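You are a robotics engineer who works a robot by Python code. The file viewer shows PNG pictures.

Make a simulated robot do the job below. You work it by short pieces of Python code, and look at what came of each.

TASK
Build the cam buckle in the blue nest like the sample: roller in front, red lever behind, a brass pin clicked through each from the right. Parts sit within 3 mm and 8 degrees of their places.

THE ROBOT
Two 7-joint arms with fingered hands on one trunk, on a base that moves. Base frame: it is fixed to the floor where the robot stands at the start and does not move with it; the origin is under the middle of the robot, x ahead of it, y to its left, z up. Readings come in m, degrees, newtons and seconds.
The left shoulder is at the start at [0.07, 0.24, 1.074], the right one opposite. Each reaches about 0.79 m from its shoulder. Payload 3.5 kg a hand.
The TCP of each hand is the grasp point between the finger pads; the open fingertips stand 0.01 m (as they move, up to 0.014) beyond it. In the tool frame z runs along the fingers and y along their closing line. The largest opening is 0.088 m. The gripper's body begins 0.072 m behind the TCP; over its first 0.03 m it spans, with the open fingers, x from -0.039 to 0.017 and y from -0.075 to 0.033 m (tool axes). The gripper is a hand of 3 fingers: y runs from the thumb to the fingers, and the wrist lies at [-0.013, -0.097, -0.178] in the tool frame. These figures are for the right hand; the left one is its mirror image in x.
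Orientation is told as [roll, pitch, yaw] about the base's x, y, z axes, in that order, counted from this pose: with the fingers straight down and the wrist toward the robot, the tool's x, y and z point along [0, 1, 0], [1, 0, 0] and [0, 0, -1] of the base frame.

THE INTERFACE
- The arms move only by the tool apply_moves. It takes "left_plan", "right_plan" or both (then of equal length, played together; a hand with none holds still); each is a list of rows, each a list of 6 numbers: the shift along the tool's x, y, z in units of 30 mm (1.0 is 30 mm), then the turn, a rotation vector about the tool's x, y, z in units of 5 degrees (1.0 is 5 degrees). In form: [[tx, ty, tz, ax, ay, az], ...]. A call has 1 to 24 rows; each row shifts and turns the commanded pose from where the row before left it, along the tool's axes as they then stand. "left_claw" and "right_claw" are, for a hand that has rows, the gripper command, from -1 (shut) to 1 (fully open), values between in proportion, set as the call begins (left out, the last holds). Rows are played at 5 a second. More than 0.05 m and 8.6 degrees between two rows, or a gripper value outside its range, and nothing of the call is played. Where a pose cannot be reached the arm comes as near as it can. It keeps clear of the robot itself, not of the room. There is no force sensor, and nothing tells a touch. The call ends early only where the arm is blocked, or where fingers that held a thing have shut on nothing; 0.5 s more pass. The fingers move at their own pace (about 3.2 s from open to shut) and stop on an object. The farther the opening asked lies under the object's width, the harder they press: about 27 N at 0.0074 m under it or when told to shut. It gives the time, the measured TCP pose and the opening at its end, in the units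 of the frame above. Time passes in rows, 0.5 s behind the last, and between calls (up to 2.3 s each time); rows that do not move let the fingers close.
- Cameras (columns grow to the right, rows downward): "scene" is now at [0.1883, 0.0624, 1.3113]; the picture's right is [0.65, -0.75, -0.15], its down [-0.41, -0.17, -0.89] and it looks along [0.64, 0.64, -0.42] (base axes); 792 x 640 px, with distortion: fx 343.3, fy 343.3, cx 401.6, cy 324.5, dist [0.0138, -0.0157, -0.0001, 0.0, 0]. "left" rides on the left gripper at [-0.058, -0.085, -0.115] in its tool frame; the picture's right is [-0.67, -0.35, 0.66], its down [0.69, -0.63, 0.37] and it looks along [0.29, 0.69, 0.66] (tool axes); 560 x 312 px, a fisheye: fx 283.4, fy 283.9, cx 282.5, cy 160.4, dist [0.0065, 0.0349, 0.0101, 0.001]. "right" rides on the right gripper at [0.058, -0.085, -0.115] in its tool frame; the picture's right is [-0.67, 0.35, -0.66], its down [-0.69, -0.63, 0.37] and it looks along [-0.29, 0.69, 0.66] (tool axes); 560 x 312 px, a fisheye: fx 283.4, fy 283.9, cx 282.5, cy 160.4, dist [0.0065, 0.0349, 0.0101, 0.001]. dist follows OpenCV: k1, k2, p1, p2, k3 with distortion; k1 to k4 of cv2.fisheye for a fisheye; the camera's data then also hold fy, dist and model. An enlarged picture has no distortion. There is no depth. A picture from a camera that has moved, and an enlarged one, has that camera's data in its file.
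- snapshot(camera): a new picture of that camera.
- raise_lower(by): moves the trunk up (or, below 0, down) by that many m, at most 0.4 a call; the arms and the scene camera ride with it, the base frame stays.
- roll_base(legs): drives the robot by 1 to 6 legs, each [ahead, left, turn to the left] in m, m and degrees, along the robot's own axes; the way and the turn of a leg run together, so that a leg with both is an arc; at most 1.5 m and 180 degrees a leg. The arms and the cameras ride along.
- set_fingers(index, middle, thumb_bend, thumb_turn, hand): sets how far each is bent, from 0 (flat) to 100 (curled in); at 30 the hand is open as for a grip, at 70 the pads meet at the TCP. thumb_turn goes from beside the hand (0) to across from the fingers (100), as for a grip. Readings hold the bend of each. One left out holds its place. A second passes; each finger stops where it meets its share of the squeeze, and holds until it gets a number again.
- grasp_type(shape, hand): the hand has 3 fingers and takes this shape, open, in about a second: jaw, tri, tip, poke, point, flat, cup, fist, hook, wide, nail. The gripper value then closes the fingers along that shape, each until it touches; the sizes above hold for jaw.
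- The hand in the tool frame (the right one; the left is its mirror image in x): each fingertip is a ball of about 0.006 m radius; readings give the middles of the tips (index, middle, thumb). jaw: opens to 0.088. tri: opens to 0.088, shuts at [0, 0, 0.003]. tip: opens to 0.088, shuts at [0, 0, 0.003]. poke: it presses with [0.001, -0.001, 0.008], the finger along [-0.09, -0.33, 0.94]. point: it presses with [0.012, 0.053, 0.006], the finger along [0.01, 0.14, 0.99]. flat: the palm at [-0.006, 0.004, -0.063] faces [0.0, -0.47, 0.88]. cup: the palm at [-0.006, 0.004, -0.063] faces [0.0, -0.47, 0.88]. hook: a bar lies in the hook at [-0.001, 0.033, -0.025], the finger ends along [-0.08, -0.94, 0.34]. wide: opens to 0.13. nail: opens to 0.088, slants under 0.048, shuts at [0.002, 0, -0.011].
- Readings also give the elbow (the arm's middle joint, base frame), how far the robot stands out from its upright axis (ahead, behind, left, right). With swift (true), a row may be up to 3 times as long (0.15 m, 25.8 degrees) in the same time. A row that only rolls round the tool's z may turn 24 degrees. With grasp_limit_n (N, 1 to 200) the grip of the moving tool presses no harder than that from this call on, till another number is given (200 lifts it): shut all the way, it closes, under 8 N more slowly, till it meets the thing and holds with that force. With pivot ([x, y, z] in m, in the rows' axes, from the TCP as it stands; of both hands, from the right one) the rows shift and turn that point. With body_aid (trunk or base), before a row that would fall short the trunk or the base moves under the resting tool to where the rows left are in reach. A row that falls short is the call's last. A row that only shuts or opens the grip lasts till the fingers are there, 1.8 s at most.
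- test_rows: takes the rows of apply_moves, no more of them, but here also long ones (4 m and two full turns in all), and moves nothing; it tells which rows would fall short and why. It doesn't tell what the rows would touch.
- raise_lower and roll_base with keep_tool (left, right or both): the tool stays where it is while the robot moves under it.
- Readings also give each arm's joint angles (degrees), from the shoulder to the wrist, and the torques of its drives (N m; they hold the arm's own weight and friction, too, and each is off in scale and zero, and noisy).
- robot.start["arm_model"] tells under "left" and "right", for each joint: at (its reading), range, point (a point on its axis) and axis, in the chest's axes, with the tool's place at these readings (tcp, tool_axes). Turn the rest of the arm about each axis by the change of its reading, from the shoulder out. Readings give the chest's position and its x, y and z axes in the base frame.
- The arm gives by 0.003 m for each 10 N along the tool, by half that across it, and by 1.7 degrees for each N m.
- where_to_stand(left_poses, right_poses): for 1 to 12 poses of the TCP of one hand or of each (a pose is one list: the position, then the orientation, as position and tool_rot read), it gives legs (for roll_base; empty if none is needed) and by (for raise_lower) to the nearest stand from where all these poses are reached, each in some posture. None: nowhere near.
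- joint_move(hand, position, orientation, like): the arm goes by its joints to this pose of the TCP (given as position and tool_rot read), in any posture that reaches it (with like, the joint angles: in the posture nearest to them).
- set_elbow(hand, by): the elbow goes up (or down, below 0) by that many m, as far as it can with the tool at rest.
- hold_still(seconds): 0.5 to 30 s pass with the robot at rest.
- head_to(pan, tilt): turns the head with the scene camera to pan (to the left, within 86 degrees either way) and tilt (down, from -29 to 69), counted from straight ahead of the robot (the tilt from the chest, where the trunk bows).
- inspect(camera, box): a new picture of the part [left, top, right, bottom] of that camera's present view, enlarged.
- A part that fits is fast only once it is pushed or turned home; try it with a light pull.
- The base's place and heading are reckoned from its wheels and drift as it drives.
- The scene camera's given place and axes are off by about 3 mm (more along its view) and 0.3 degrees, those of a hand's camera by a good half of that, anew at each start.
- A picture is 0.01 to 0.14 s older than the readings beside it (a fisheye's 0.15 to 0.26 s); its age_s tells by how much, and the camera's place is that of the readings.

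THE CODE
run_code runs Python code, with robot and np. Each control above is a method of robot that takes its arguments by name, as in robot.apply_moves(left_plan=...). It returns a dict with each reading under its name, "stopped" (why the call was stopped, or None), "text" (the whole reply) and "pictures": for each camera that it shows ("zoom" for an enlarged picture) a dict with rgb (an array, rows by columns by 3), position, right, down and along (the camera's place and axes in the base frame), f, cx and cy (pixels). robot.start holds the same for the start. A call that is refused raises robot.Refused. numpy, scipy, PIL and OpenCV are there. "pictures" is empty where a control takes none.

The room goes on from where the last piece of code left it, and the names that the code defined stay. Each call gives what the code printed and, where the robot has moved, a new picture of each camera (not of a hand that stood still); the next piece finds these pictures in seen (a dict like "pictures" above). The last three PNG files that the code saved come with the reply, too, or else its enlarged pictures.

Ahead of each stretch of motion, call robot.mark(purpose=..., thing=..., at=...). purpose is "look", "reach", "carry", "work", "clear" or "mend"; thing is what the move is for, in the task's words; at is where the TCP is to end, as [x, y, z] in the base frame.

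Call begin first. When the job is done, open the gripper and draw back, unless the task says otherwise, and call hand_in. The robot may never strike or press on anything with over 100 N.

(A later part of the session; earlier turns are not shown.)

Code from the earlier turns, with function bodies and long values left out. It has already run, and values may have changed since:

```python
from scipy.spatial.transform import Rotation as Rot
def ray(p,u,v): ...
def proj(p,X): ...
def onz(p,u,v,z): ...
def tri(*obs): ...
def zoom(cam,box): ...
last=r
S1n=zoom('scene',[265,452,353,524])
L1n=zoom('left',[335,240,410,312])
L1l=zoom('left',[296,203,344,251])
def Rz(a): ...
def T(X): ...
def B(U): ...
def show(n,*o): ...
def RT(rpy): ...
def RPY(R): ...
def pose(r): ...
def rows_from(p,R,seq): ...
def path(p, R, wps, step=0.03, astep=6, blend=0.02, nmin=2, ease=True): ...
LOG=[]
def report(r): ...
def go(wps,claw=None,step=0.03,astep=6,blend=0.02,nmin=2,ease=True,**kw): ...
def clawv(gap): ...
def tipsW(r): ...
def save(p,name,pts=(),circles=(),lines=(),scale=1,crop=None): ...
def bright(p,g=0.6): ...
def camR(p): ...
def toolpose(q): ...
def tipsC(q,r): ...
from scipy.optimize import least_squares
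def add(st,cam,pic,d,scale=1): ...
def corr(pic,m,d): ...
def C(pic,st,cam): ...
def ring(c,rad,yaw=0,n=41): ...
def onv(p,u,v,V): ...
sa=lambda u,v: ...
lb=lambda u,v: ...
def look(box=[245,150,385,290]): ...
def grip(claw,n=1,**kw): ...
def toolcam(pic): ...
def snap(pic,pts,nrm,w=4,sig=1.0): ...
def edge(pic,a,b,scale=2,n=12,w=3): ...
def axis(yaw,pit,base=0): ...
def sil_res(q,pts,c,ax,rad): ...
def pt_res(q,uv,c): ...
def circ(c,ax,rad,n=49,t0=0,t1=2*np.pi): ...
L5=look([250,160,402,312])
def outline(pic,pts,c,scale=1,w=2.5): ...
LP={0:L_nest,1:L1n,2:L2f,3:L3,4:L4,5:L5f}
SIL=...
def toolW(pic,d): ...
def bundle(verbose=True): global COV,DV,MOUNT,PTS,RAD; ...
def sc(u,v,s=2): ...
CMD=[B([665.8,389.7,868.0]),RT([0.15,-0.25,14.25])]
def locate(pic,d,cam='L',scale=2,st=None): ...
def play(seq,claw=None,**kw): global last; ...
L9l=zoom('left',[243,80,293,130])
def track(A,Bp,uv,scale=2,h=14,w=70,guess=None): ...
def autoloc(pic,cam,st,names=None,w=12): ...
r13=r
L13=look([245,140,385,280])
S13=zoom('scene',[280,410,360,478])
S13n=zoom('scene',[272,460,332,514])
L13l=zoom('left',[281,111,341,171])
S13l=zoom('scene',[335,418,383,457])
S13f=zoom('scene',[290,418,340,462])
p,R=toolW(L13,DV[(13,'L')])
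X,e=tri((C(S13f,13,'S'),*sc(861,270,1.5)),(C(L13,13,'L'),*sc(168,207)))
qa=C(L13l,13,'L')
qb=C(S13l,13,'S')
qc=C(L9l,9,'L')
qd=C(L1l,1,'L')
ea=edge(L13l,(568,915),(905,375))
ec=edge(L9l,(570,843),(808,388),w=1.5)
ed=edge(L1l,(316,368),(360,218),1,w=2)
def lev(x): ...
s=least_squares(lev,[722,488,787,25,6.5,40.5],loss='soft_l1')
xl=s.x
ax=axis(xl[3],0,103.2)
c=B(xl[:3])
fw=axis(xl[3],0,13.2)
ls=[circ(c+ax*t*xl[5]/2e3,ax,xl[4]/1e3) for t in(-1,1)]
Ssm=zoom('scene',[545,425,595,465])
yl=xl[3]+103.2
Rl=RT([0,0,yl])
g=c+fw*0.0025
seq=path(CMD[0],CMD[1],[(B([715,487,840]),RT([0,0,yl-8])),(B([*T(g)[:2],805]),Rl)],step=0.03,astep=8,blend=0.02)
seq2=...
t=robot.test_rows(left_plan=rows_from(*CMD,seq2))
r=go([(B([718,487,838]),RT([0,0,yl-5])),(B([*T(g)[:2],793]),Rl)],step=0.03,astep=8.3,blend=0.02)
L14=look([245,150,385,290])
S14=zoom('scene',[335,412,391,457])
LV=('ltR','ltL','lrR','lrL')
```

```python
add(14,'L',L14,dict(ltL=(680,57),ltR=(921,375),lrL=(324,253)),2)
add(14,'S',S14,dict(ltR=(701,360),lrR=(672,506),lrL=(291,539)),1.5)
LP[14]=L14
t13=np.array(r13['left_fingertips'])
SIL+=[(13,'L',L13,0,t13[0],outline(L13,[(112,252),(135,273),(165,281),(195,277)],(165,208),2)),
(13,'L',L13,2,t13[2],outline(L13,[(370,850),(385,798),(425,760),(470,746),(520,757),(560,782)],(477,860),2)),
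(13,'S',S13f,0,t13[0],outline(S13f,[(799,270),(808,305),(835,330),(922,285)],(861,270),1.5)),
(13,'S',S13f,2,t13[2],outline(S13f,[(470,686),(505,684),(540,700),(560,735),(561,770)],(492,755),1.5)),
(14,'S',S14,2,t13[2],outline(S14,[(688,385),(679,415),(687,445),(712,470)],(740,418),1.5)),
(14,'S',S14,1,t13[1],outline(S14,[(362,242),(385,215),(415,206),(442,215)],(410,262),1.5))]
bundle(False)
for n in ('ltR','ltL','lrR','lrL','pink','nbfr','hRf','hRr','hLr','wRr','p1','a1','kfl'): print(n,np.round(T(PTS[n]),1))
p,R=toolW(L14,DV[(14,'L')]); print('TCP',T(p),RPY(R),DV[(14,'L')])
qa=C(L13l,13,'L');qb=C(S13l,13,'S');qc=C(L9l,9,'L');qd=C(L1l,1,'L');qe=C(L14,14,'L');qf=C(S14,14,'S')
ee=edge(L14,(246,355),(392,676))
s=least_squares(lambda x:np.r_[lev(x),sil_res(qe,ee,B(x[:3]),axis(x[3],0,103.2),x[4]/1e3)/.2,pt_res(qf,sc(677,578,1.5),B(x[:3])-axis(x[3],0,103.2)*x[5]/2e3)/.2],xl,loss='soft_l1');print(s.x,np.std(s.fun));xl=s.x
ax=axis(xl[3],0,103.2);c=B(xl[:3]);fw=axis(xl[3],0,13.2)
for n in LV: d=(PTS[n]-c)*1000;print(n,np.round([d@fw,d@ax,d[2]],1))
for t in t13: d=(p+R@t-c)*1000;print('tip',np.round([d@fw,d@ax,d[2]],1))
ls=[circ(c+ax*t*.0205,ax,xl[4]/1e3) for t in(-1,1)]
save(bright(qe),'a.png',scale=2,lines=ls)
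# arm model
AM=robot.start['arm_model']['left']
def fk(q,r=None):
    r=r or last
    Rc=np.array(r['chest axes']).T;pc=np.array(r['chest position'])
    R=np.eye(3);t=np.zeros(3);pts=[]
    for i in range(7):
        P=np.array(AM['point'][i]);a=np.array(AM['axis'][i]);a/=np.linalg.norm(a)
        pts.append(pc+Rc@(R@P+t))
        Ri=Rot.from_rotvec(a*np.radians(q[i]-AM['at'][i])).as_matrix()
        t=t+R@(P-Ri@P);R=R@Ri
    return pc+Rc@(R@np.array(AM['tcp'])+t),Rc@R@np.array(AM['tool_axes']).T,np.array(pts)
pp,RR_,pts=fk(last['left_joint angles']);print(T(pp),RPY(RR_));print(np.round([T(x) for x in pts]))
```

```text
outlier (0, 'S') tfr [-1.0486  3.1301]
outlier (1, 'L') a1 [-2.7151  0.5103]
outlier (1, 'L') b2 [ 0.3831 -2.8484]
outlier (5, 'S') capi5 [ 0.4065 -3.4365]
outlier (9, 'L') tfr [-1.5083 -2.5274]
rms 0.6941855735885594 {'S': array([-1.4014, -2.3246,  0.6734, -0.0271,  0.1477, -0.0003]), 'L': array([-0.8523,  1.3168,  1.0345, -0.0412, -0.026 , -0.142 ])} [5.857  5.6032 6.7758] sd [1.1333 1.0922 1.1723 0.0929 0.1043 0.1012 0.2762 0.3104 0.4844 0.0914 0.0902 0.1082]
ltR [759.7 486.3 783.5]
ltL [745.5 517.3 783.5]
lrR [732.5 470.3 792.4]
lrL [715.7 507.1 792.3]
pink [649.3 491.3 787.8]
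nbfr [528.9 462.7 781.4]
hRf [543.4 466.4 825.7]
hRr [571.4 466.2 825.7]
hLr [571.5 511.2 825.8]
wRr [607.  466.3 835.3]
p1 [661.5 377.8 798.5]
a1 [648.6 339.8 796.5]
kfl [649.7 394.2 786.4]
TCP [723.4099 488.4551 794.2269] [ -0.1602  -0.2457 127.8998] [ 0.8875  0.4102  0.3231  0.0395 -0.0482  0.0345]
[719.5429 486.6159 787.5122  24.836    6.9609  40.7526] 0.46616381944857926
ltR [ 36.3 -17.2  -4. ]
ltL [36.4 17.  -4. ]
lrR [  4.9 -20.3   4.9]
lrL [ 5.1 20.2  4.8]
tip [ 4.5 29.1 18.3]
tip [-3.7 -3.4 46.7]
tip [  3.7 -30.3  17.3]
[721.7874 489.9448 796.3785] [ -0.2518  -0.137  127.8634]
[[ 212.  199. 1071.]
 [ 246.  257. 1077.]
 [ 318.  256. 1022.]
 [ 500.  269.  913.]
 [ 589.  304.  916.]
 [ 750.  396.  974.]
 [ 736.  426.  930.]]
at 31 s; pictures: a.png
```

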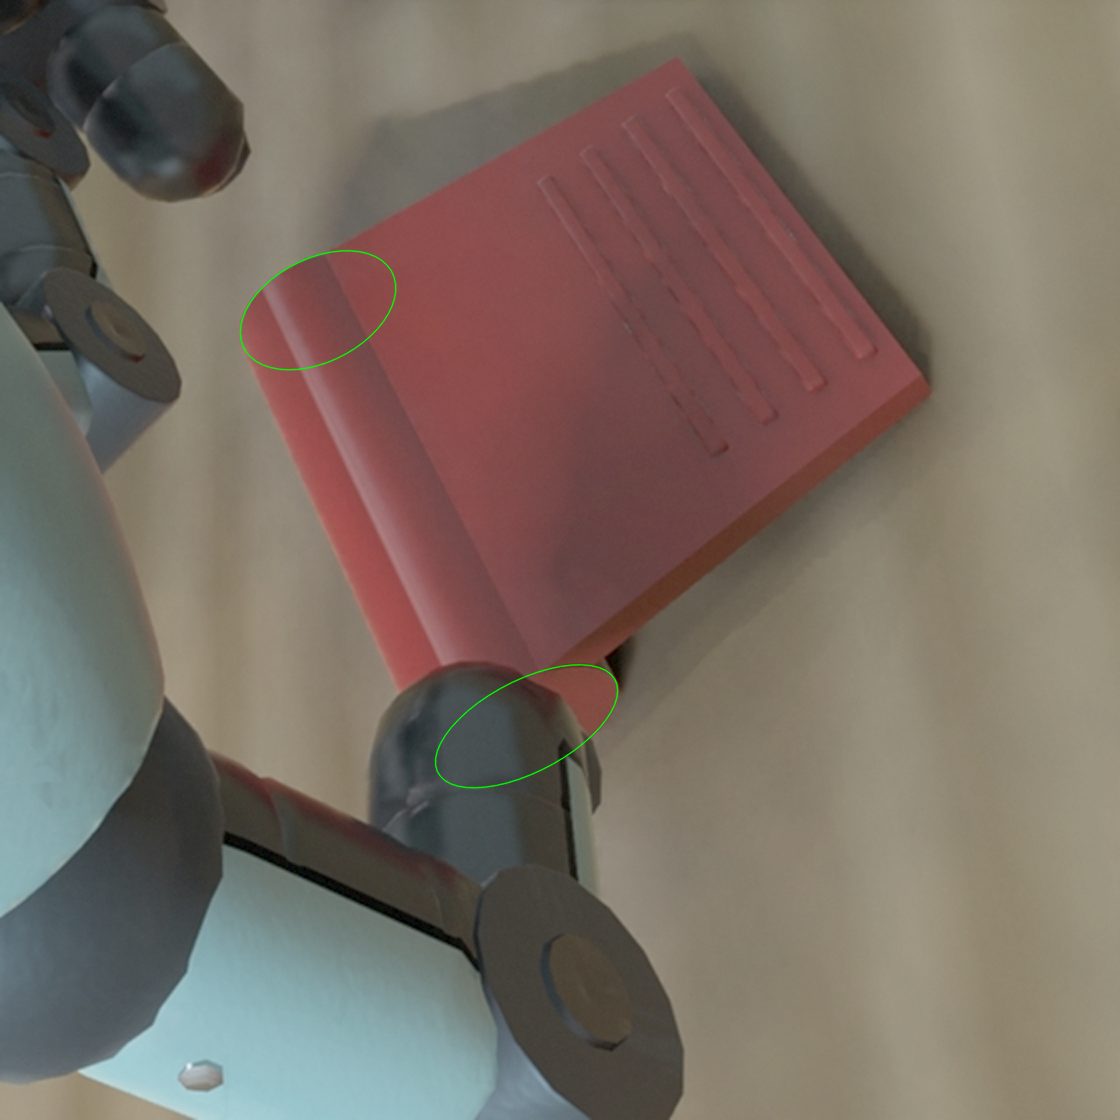

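```python
def jac(q,r):
    p,R,_=fk(q,r);J=[]
    for i in range(7):
        d=np.array(q,float);d[i]+=.01;p2,R2,_=fk(d,r)
        J.append(np.r_[p2-p,Rot.from_matrix(R2@R.T).as_rotvec()*.2]/.01)
    return np.array(J).T,p,R
def ik(q,P,Q,r,it=6):
    q=np.array(q,float)
    for _ in range(it):
        J,p,R=jac(q,r);q+=np.linalg.pinv(J)@np.r_[P-p,Rot.from_matrix(Q@R.T).as_rotvec()*.2]
    return q
def clear_tab(e):
    e=T(e);return np.hypot(max(418-e[0],0),max(e[2]-781,0))
q=np.array(r13['left_joint angles'])
for P,Q in path(*pose(r13),[(B([718,487,838]),RT([0,0,yl-5])),(CMD[0],Rl)],step=.01,astep=3): q=ik(q,P,Q,r13,3)
print('min-norm replay',np.round(q),'real',last['left_joint angles'])
for up in (0,0.07):
    rr=dict(last);rr['chest position']=np.array(last['chest position'])+[0,0,up]
    q=ik(last['left_joint angles'],CMD[0]+[0,0,up],Rl,rr)
    for P,Q in path(CMD[0]+[0,0,up],Rl,[(B([700,488,850]),Rl),(B([573,490,848]),RT([0,0,103])),(B([573,490,831]),RT([0,0,103]))],step=.01,astep=3): q=ik(q,P,Q,rr,3)
    e=fk(q,rr)[2][3];print(up,np.round(q),np.round(T(e)),clear_tab(e))
    for sg in (1,-1):
        q2=q.copy();prev=None
        for k in range(30):
            n=np.linalg.svd(jac(q2,rr)[0])[2][-1]
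            if prev is None: n*=sg*np.sign(n[1])
            elif n@prev<0:n=-n
            prev=n;q2=ik(q2+4*n,P,Q,rr,2)
            if k%5==4: e=fk(q2,rr)[2][3];print('   ',np.round(q2),np.round(T(e)),round(clear_tab(e)))
```

```text
min-norm replay [-79. 162.  28.  41. 154. -88. 148.] real [63.4, 19.4, 56.4, 62.0, -20.6, -125.6, 119.9]
0 [  43.    5.   54.  118.   -2. -135.   80.] [403. 247. 818.] 39.56222572704847
    [  38.    9.   49.  118.   10. -145.   91.] [391. 273. 810.] 40
    [  35.   12.   46.  118.   22. -154.  103.] [381. 295. 807.] 45
    [  32.   15.   43.  118.   34. -163.  115.] [373. 314. 806.] 51
    [  30.   17.   41.  118.   46. -173.  127.] [368. 326. 806.] 56
    [  30.   18.   41.  118.   58. -184.  138.] [367. 328. 806.] 57
    [  32.   15.   43.  118.   67. -198.  148.] [374. 312. 806.] 51
    [  48.    2.   60.  118.  -13. -126.   69.] [417. 220. 830.] 49
    [  54.   -2.   67.  119.  -23. -116.   60.] [432. 192. 848.] 67
    [  62.   -4.   75.  119.  -32. -105.   51.] [449. 166. 872.] 91
    [ 70.  -6.  83. 119. -41. -95.  42.] [465. 144. 902.] 121
    [ 79.  -6.  93. 119. -49. -84.  35.] [481. 126. 937.] 156
    [ 88.  -5. 102. 119. -56. -72.  28.] [496. 115. 977.] 196
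0.07 [  34.    2.   52.  113.   -2. -124.   84.] [357. 250. 864.] 102.45269583311133
    [  28.    7.   45.  113.    9. -133.   95.] [342. 281. 858.] 108
    [  24.   12.   40.  113.   21. -141.  107.] [330. 312. 857.] 117
    [  20.   17.   35.  112.   32. -148.  119.] [319. 341. 861.] 127
    [  17.   22.   31.  112.   45. -155.  131.] [311. 370. 868.] 138
    [  14.   28.   27.  112.   57. -161.  143.] [304. 397. 879.] 150
    [  12.   34.   22.  112.   70. -166.  156.] [299. 426. 894.] 164
    [  40.   -2.   59.  113.  -12. -115.   74.] [375. 219. 874.] 103
    [  47.   -6.   67.  114.  -22. -106.   64.] [394. 190. 891.] 113
    [ 55.  -8.  76. 114. -30. -97.  55.] [414. 165. 913.] 132
    [ 63. -10.  86. 114. -38. -87.  47.] [436. 143. 941.] 160
    [ 72.  -9.  97. 114. -45. -76.  39.] [457. 127. 974.] 193
    [ 81.  -8. 107. 114. -52. -66.  32.] [ 478.  118. 1010.] 229
at 31 s; pictures: none, as the robot has not moved
```

```python
r=go([(CMD[0]-fw*0.0020+[0,0,-0.0137],Rl)],step=0.008)
r15=r
L15=look([245,150,385,290]); S15=zoom('scene',[335,412,391,457])
save(bright(C(S15,14,'S')),'a.png',scale=1.5,pts=list(tipsC(L15,r))+[PTS[n] for n in LV]);save(bright(C(L15,15,'L')),'b.png',scale=2,pts=list(tipsC(L15,r))+[PTS[n] for n in LV],lines=ls)
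```

```text
t 32.5 stopped None | meas [723.5 488.3 779.7] [-0.1, -0.2, 127.8] | cmd [721.9 487.7 779.3] [  0.    0.  127.9]
 gap 0.0481 bend [55.0, 93.0, 38.0, 100.0] tips [[-0.0002, 0.0291, -0.0115], [0.0079, -0.0033, -0.04], [0.0005, -0.0303, -0.0107]]
 q [62.2, 18.9, 56.3, 61.5, -20.6, -124.1, 120.3] tau [12.63, 6.14, -2.6, 4.85, -0.18, -0.02, -0.06] elbow [493. 270. 906.] chest [0.1241, 0.07, 1.0787]
cam-derived TCP [720.8 488.4 780. ] [ -0.11  -0.26 127.75]
at 32 s; pictures: scene, left, a.png, b.png
```

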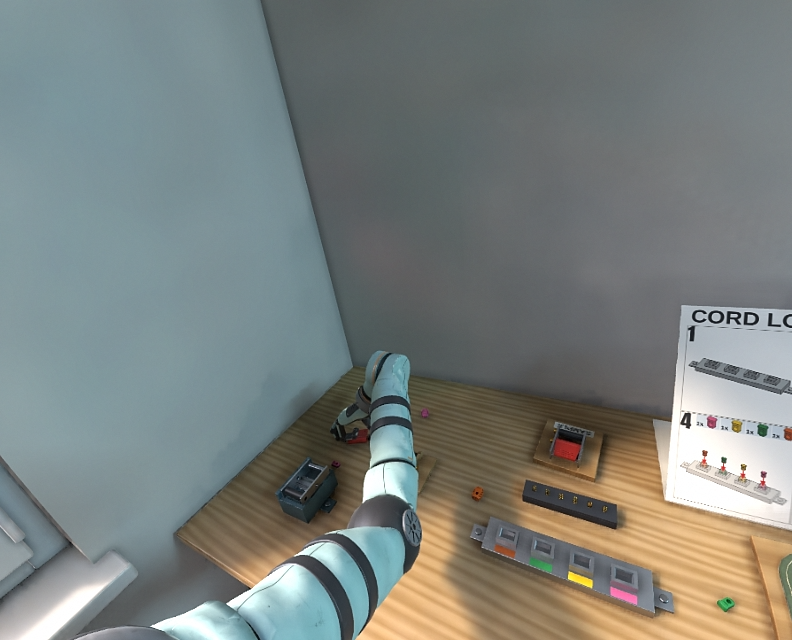

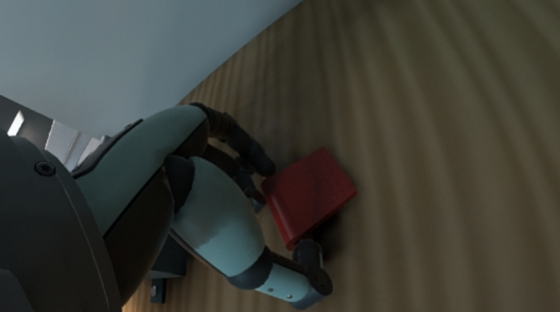

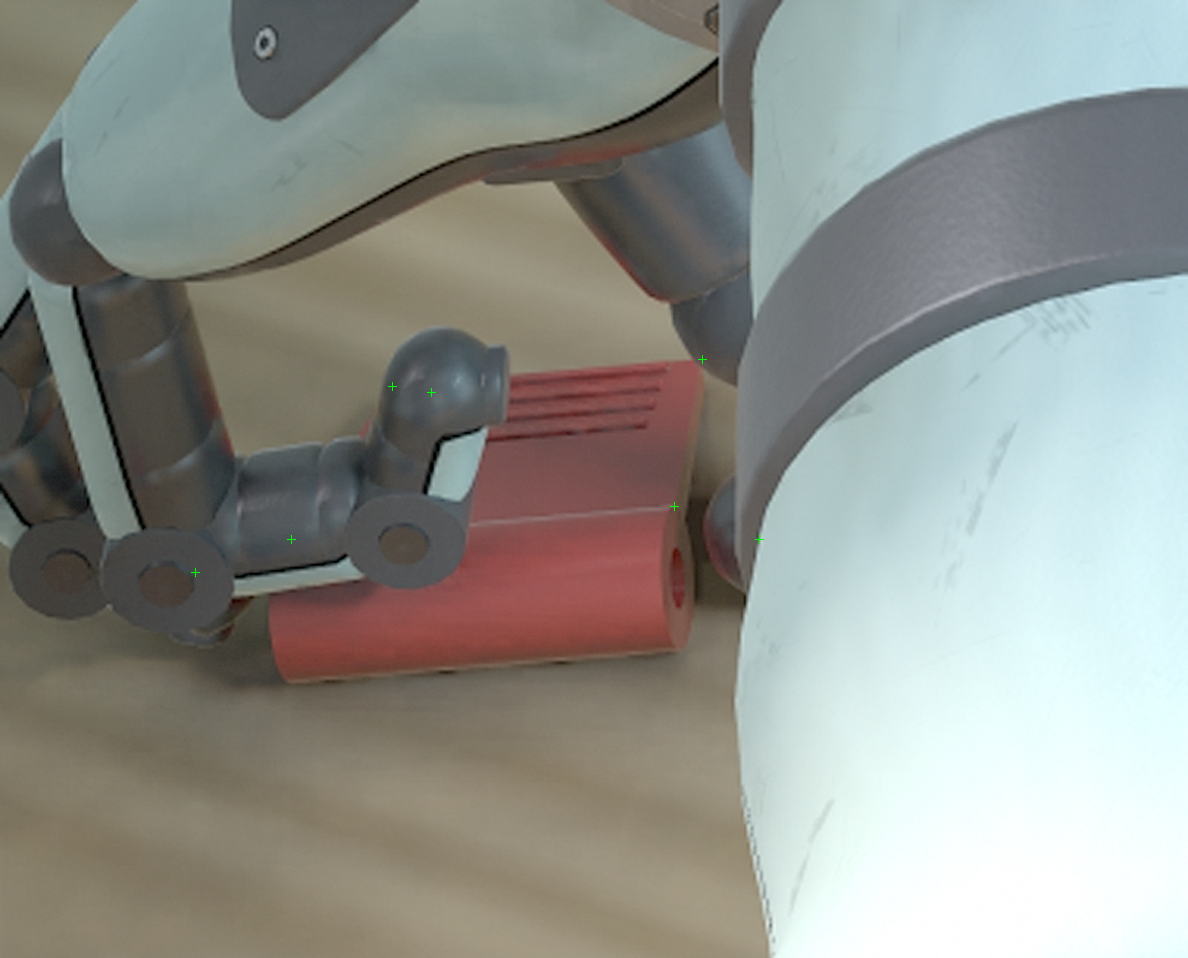

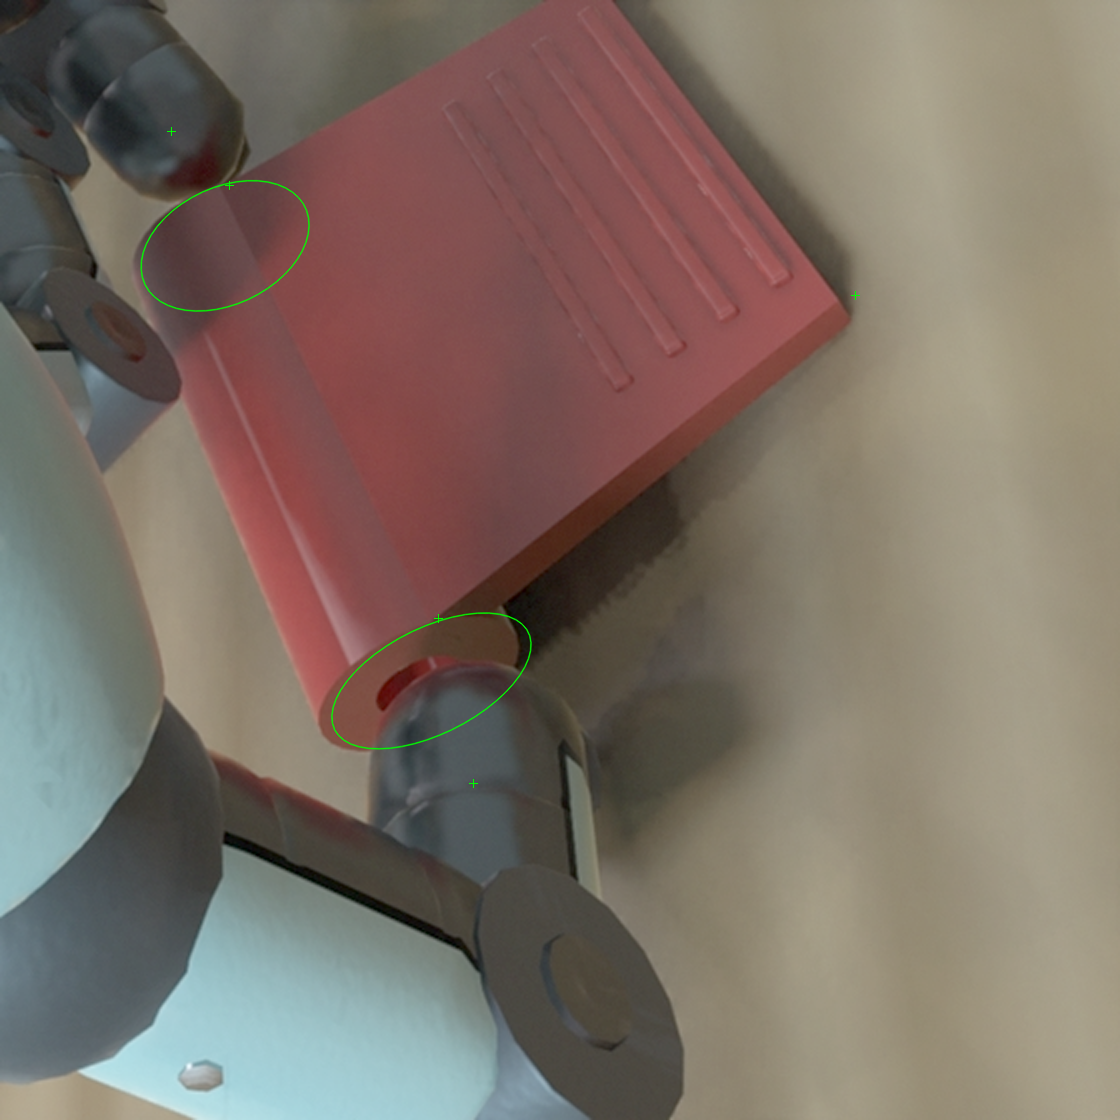

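```python
d=locate(L15,dict(ltR=(838,300),lrR=(427,623),lrL=(221,189)),st=15)
p,R=toolW(L15,d)
for t in t13[[0,2]]: d_=(p+R@t-c)*1000;print('tip',np.round([d_@fw,d_@ax,d_[2]],1))
m=(p+R@t13[[0,2]].mean(0)-c)*1000
if 3.3<np.hypot(m@fw,m[2])<5.8:
    r=grip(-1,grasp_limit_n=5); r16=r
    L16=look([240,135,380,275]); S16=zoom('scene',[335,412,391,457])
    save(bright(C(L16,15,'L')),'b.png',scale=2,pts=list(tipsC(L16,r)),lines=ls); save(bright(S16),'a.png',scale=1.5)
```

```text
view corr [ 1.01  0.22  0.18 -0.01 -0.01 -0.01] res [ 1.2  0.2 -0.7 -0.7 -0.4  0.5]
TCP [721.9 488.3 780.1] [ -0.12  -0.25 127.74]
tip [ 3.2 29.6  4.2]
tip [  2.2 -29.8   3.2]
t 33.8 stopped None | meas [723.5 488.4 779.7] [-0.1, -0.2, 127.8] | cmd [721.9 487.7 779.3] [  0.    0.  127.9]
 gap 0.0371 bend [63.0, 97.0, 41.0, 100.0] tips [[-0.0017, 0.0237, -0.0108], [0.0089, -0.0029, -0.0431], [-0.0002, -0.0251, -0.0115]]
 q [62.2, 18.9, 56.3, 61.5, -20.6, -124.1, 120.2] tau [12.89, 6.42, -2.59, 4.56, -0.22, -0.02, -0.03] elbow [493. 270. 906.] chest [0.1241, 0.07, 1.0787]
cam-derived TCP [720.9 488.3 779.9] [ -0.12  -0.24 127.75]
at 34 s; pictures: scene, left, b.png, a.png
```

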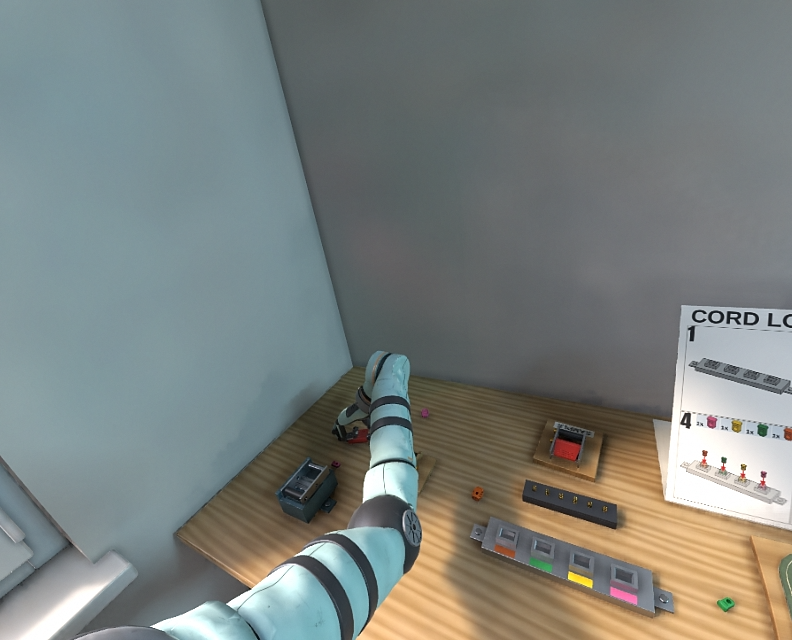

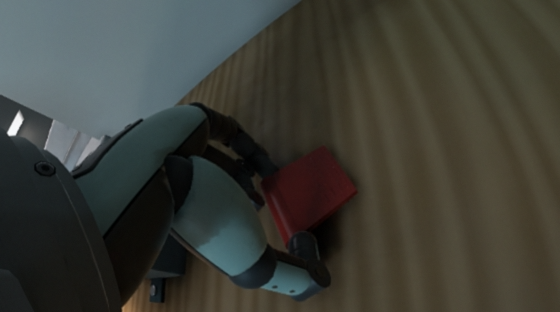

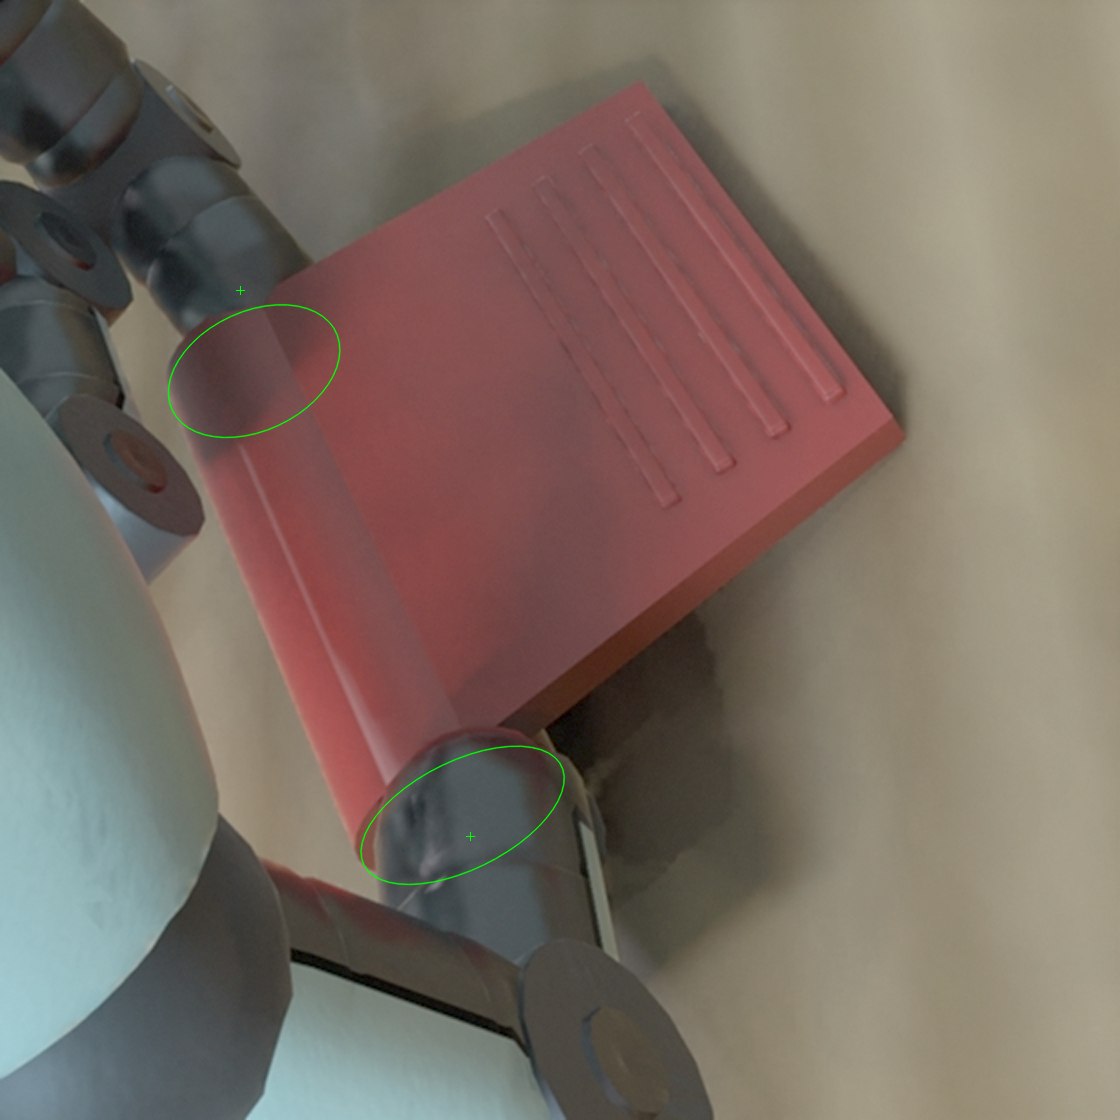

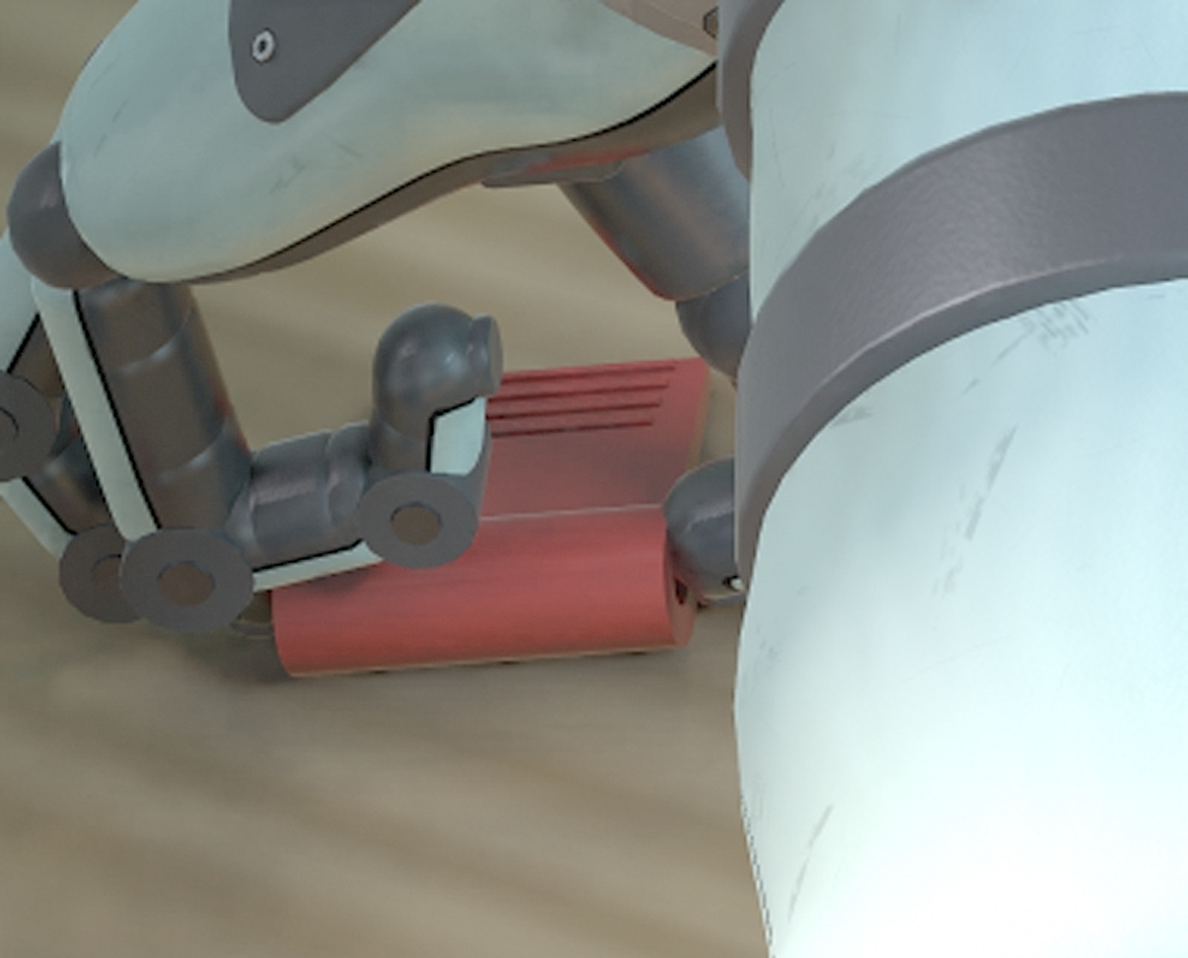

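```python
robot.mark(purpose='carry',thing='red lever',at=list(B([574,490,830])))
r=go([(CMD[0]+[0,0,0.014],Rl)],step=0.007); r17=r
L17=look([240,135,380,275]); S17=zoom('scene',[335,412,391,457])
save(bright(L17),'b.png',scale=2); save(bright(S17),'a.png',scale=1.5)
```

```text
t 34.9 stopped None | meas [719.9 487.1 792.7] [-0.1, -0.2, 127.8] | cmd [721.9 487.7 793.3] [  0.    0.  127.9]
 gap 0.0369 bend [62.0, 100.0, 41.0, 100.0] tips [[-0.0017, 0.0237, -0.0108], [0.0082, -0.0022, -0.0483], [-0.0002, -0.0251, -0.0115]]
 q [63.2, 18.8, 56.7, 63.2, -20.9, -125.7, 119.3] tau [13.2, 6.56, -2.76, 4.49, -0.21, -0.05, -0.04] elbow [497. 266. 911.] chest [0.1241, 0.07, 1.0787]
cam-derived TCP [719.9 488.5 793.2] [ -0.11  -0.14 127.86]
at 35 s; pictures: scene, left, b.png, a.png
```

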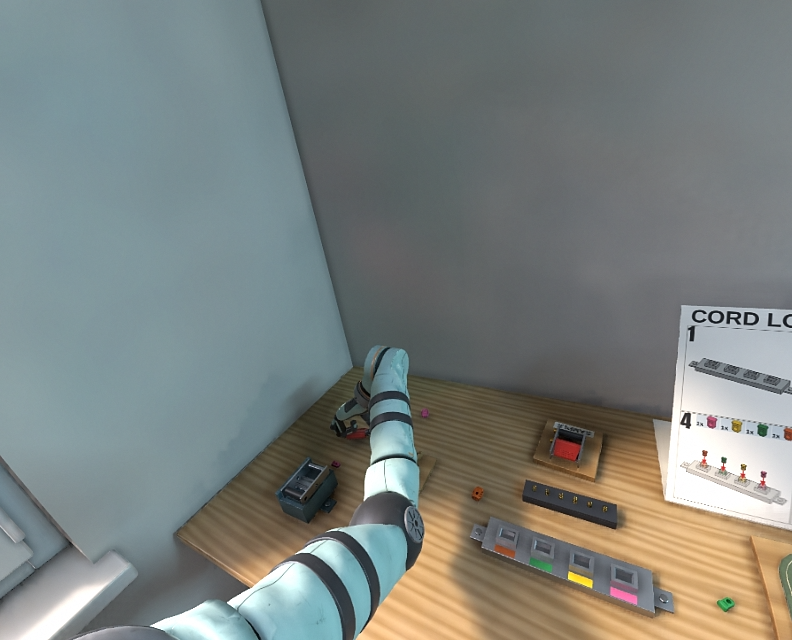

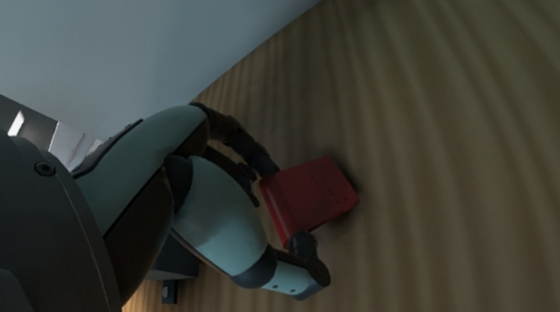

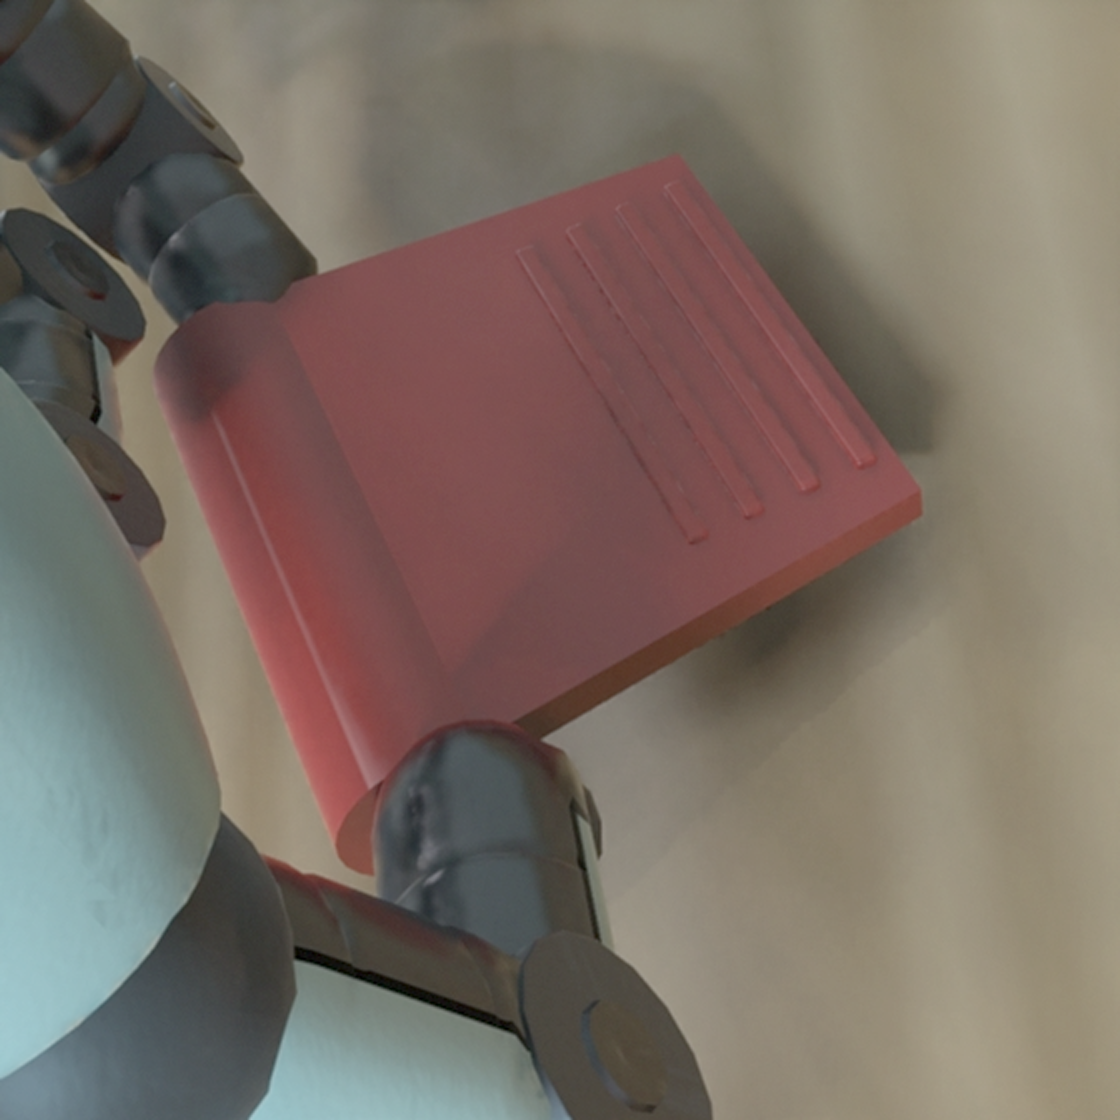

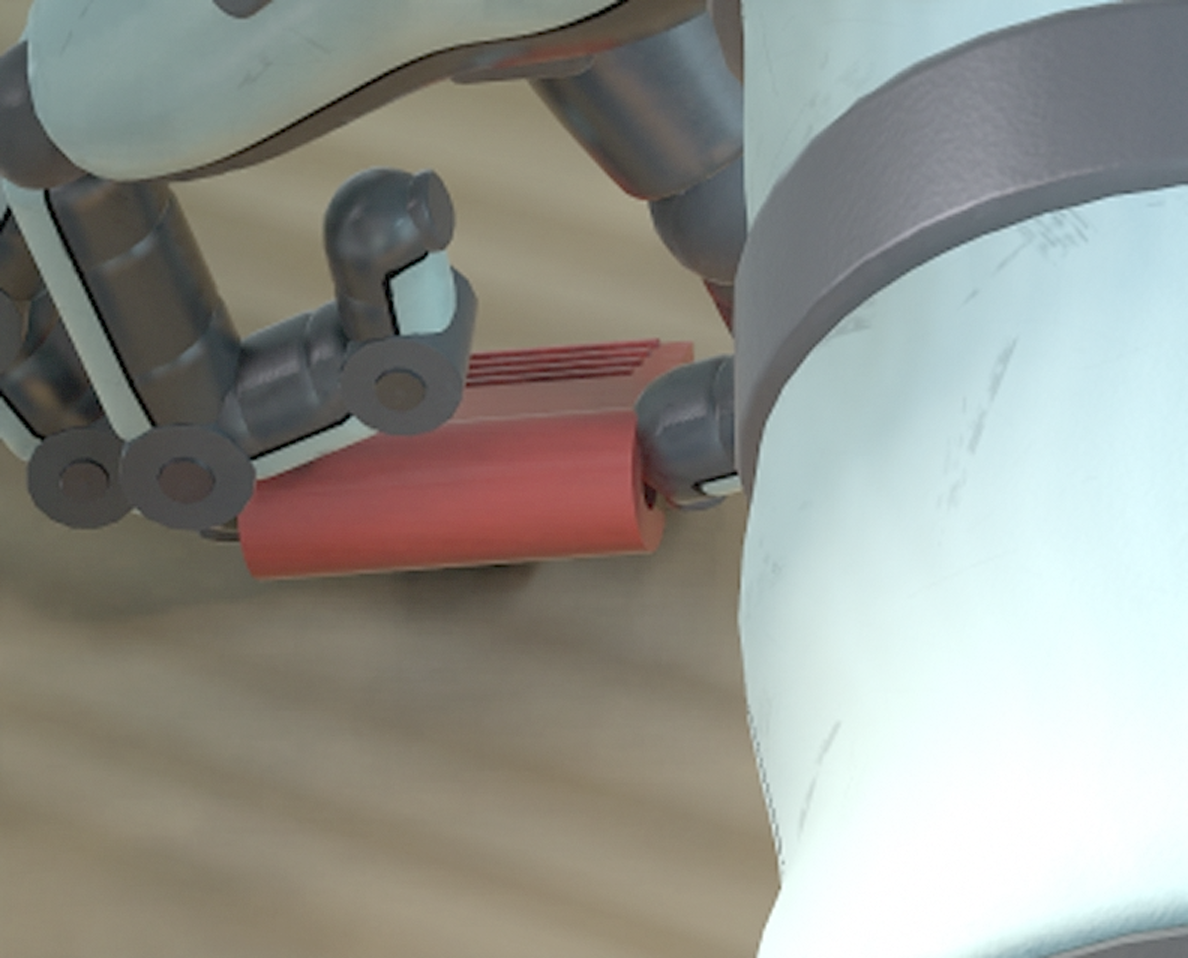

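```python
LM={n:np.array([(PTS[n]-c)@fw,(PTS[n]-c)@ax,(PTS[n]-c)[2]]) for n in LV}
def levpose(x): return B(x[:3]),Rot.from_euler('ZXY',[x[3]+13.2,x[4],x[5]],degrees=True).as_matrix()  # yaw, roll, tail-down
def fitlev(pts,sils,x0):
    def f(x):
        c_,R_=levpose(x)
        return np.concatenate([pt_res(q,uv,c_+R_@LM[n])/.15 for q,n,uv in pts]+[sil_res(q,e,c_,R_[:,1],.007)/.25 for q,e in sils])
    s=least_squares(f,x0,loss='soft_l1');print('lever',np.round(s.x,1),round(np.std(s.fun),2));return s.x
q1=C(L17,17,'L');q2=C(S17,14,'S')
x17=fitlev([(q1,'ltL',sc(679,155)),(q1,'ltR',sc(922,489)),(q2,'ltR',sc(692,342,1.5))],[(q1,edge(L17,(160,390),(330,835))),(q2,edge(S17,(265,578),(640,554),1.5))],[720,487,801,25,0,15])
c_,R_=levpose(x17);print(T(c_+R_@LM['ltR']),T(c_+R_@LM['ltL']))
p,R=toolpose(L17)
for t in np.array(r17['left_fingertips'])[[0,2]]: print(R_.T@(p+R@t-c_)*1000)
L17b=zoom('left',[300,180,370,250]);save(bright(L17b,.45),'a.png',scale=2)
```

```text
lever [718.  486.3 802.5  24.2  -0.3  14.6] 1.25
[756.1187 484.553  789.6715] [742.2302 515.7271 789.4127]
[ 3.6436 24.8838  2.6455]
[  2.4569 -23.9299   2.6632]
at 35 s; pictures: a.png
```

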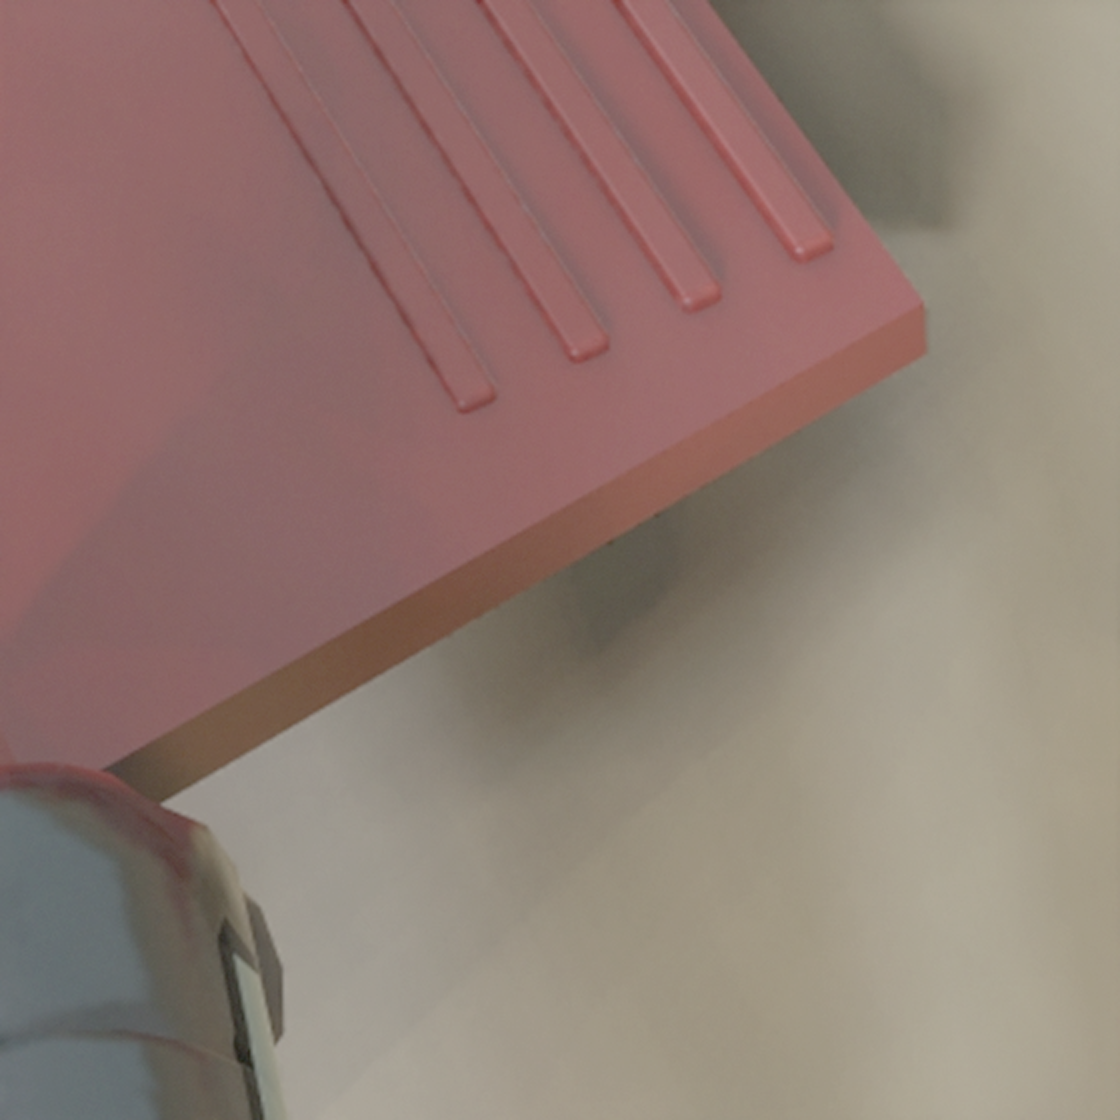

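```python
o,d=ray(toolcam(L17),*sc(922,489));print((proj(toolcam(L17b),o+d*.12)+.5)*2-.5,'seen now (924,303)')
L17c=zoom('left',[240,135,380,275])
print(track(L17,L17c,(922,489)),track(L17,L17c,(679,155)))
print([l[0]['time_s'] for l in LOG])
print(r17['text'])
```

```text
[[924.3287 300.9103]] seen now (924,303)
((np.float64(922.0274427328259), np.float64(488.9835415817797)), 0.9954302310943604) ((np.float64(679.0167847182602), np.float64(154.96511810272932)), 0.9885156154632568)
[5.0, 6.3, 8.0, 9.6, 11.4, 12.2, 13.5, 15.4, 18.2, 19.1, 20.6, 21.9, 23.3, 26.2, 31.5, 32.5, 33.8, 34.9]
time_s: 34.9
left_position: [0.5897, 0.6386, 0.7927]
left_tool_rot: [-0.1, -0.2, 127.8]
left_finger_gap: 0.0369
left_shape: nail
left_bend: [62.0, 100.0, 41.0, 100.0]
left_fingertips: [[-0.0017, 0.0237, -0.0108], [0.0082, -0.0022, -0.0483], [-0.0002, -0.0251, -0.0115]]
left_joint angles: [63.2, 18.8, 56.7, 63.2, -20.9, -125.7, 119.3]
left_joint torques: [13.2, 6.56, -2.76, 4.49, -0.21, -0.05, -0.04]
left_elbow: [0.4233, 0.3723, 0.9111]
right_position: [0.5183, -0.247, 1.0796]
right_tool_rot: [0.1, 0.0, -0.1]
right_finger_gap: 0.0875
right_shape: jaw
right_bend: [30.0, 30.0, 30.0, 97.0]
right_fingertips: [[0.0051, 0.0489, 0.0022], [-0.0093, 0.0499, 0.0028], [0.0007, -0.0498, 0.001]]
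right_joint angles: [85.6, 110.1, -41.9, 128.2, -110.8, 90.7, -158.6]
right_joint torques: [4.21, 3.8, 4.39, -2.96, -0.18, -0.25, 0.0]
right_elbow: [0.2141, -0.4479, 1.1897]
left joints allow a turn about the tool's z of: [190.0, -30.0]
trunk travel left (down, up): [-0.16, 0.295]
robot x, y, heading: [0.0868, 0.0699, -0.0]
stands out: [0.637, 0.261, 0.62, 0.591]
chest position: [0.1241, 0.07, 1.0787]
chest axes: [[0.9729, -0.0011, -0.231], [0.0012, 1.0, 0.0002], [0.231, -0.0005, 0.9729]]
head pan, tilt: [41.6, 15.1]
at 35 s; pictures: 108_zoom.png
```

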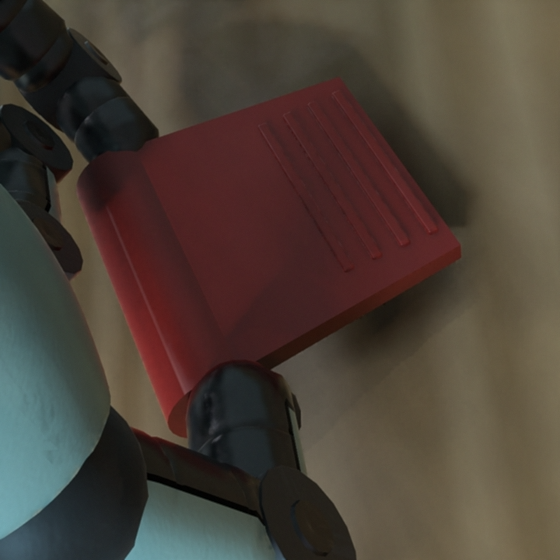

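```python
r=robot.raise_lower(by=0.07); last=r
CMD[0]=CMD[0]+[0,0,0.07]; report(r); print(r['text'].split('\n')[-1])
L18=look([240,135,380,275])
save(bright(L18),'b.png',scale=1.5)
```

```text
t 36.3 stopped None | meas [719.4 488.4 860.9] [0.2, -0.5, 127.9] | cmd [721.9 487.7 863.3] [  0.    0.  127.9]
 gap 0.0369 bend [62.0, 100.0, 41.0, 100.0] tips [[-0.0017, 0.0237, -0.0108], [0.0082, -0.0022, -0.0483], [-0.0002, -0.0251, -0.0115]]
 q [67.5, 18.7, 69.8, 48.6, -42.9, -111.6, 117.6] tau [14.58, 6.51, -3.75, 3.72, -0.16, -0.05, -0.01] elbow [ 492.  264. 1029.] chest [0.0947, 0.0678, 1.1532]
head pan, tilt: [41.6, 15.1]
cam-derived TCP [720.9 487.8 863.1] [  0.15  -0.31 127.89]
at 36 s; pictures: scene, right, left, b.png
```

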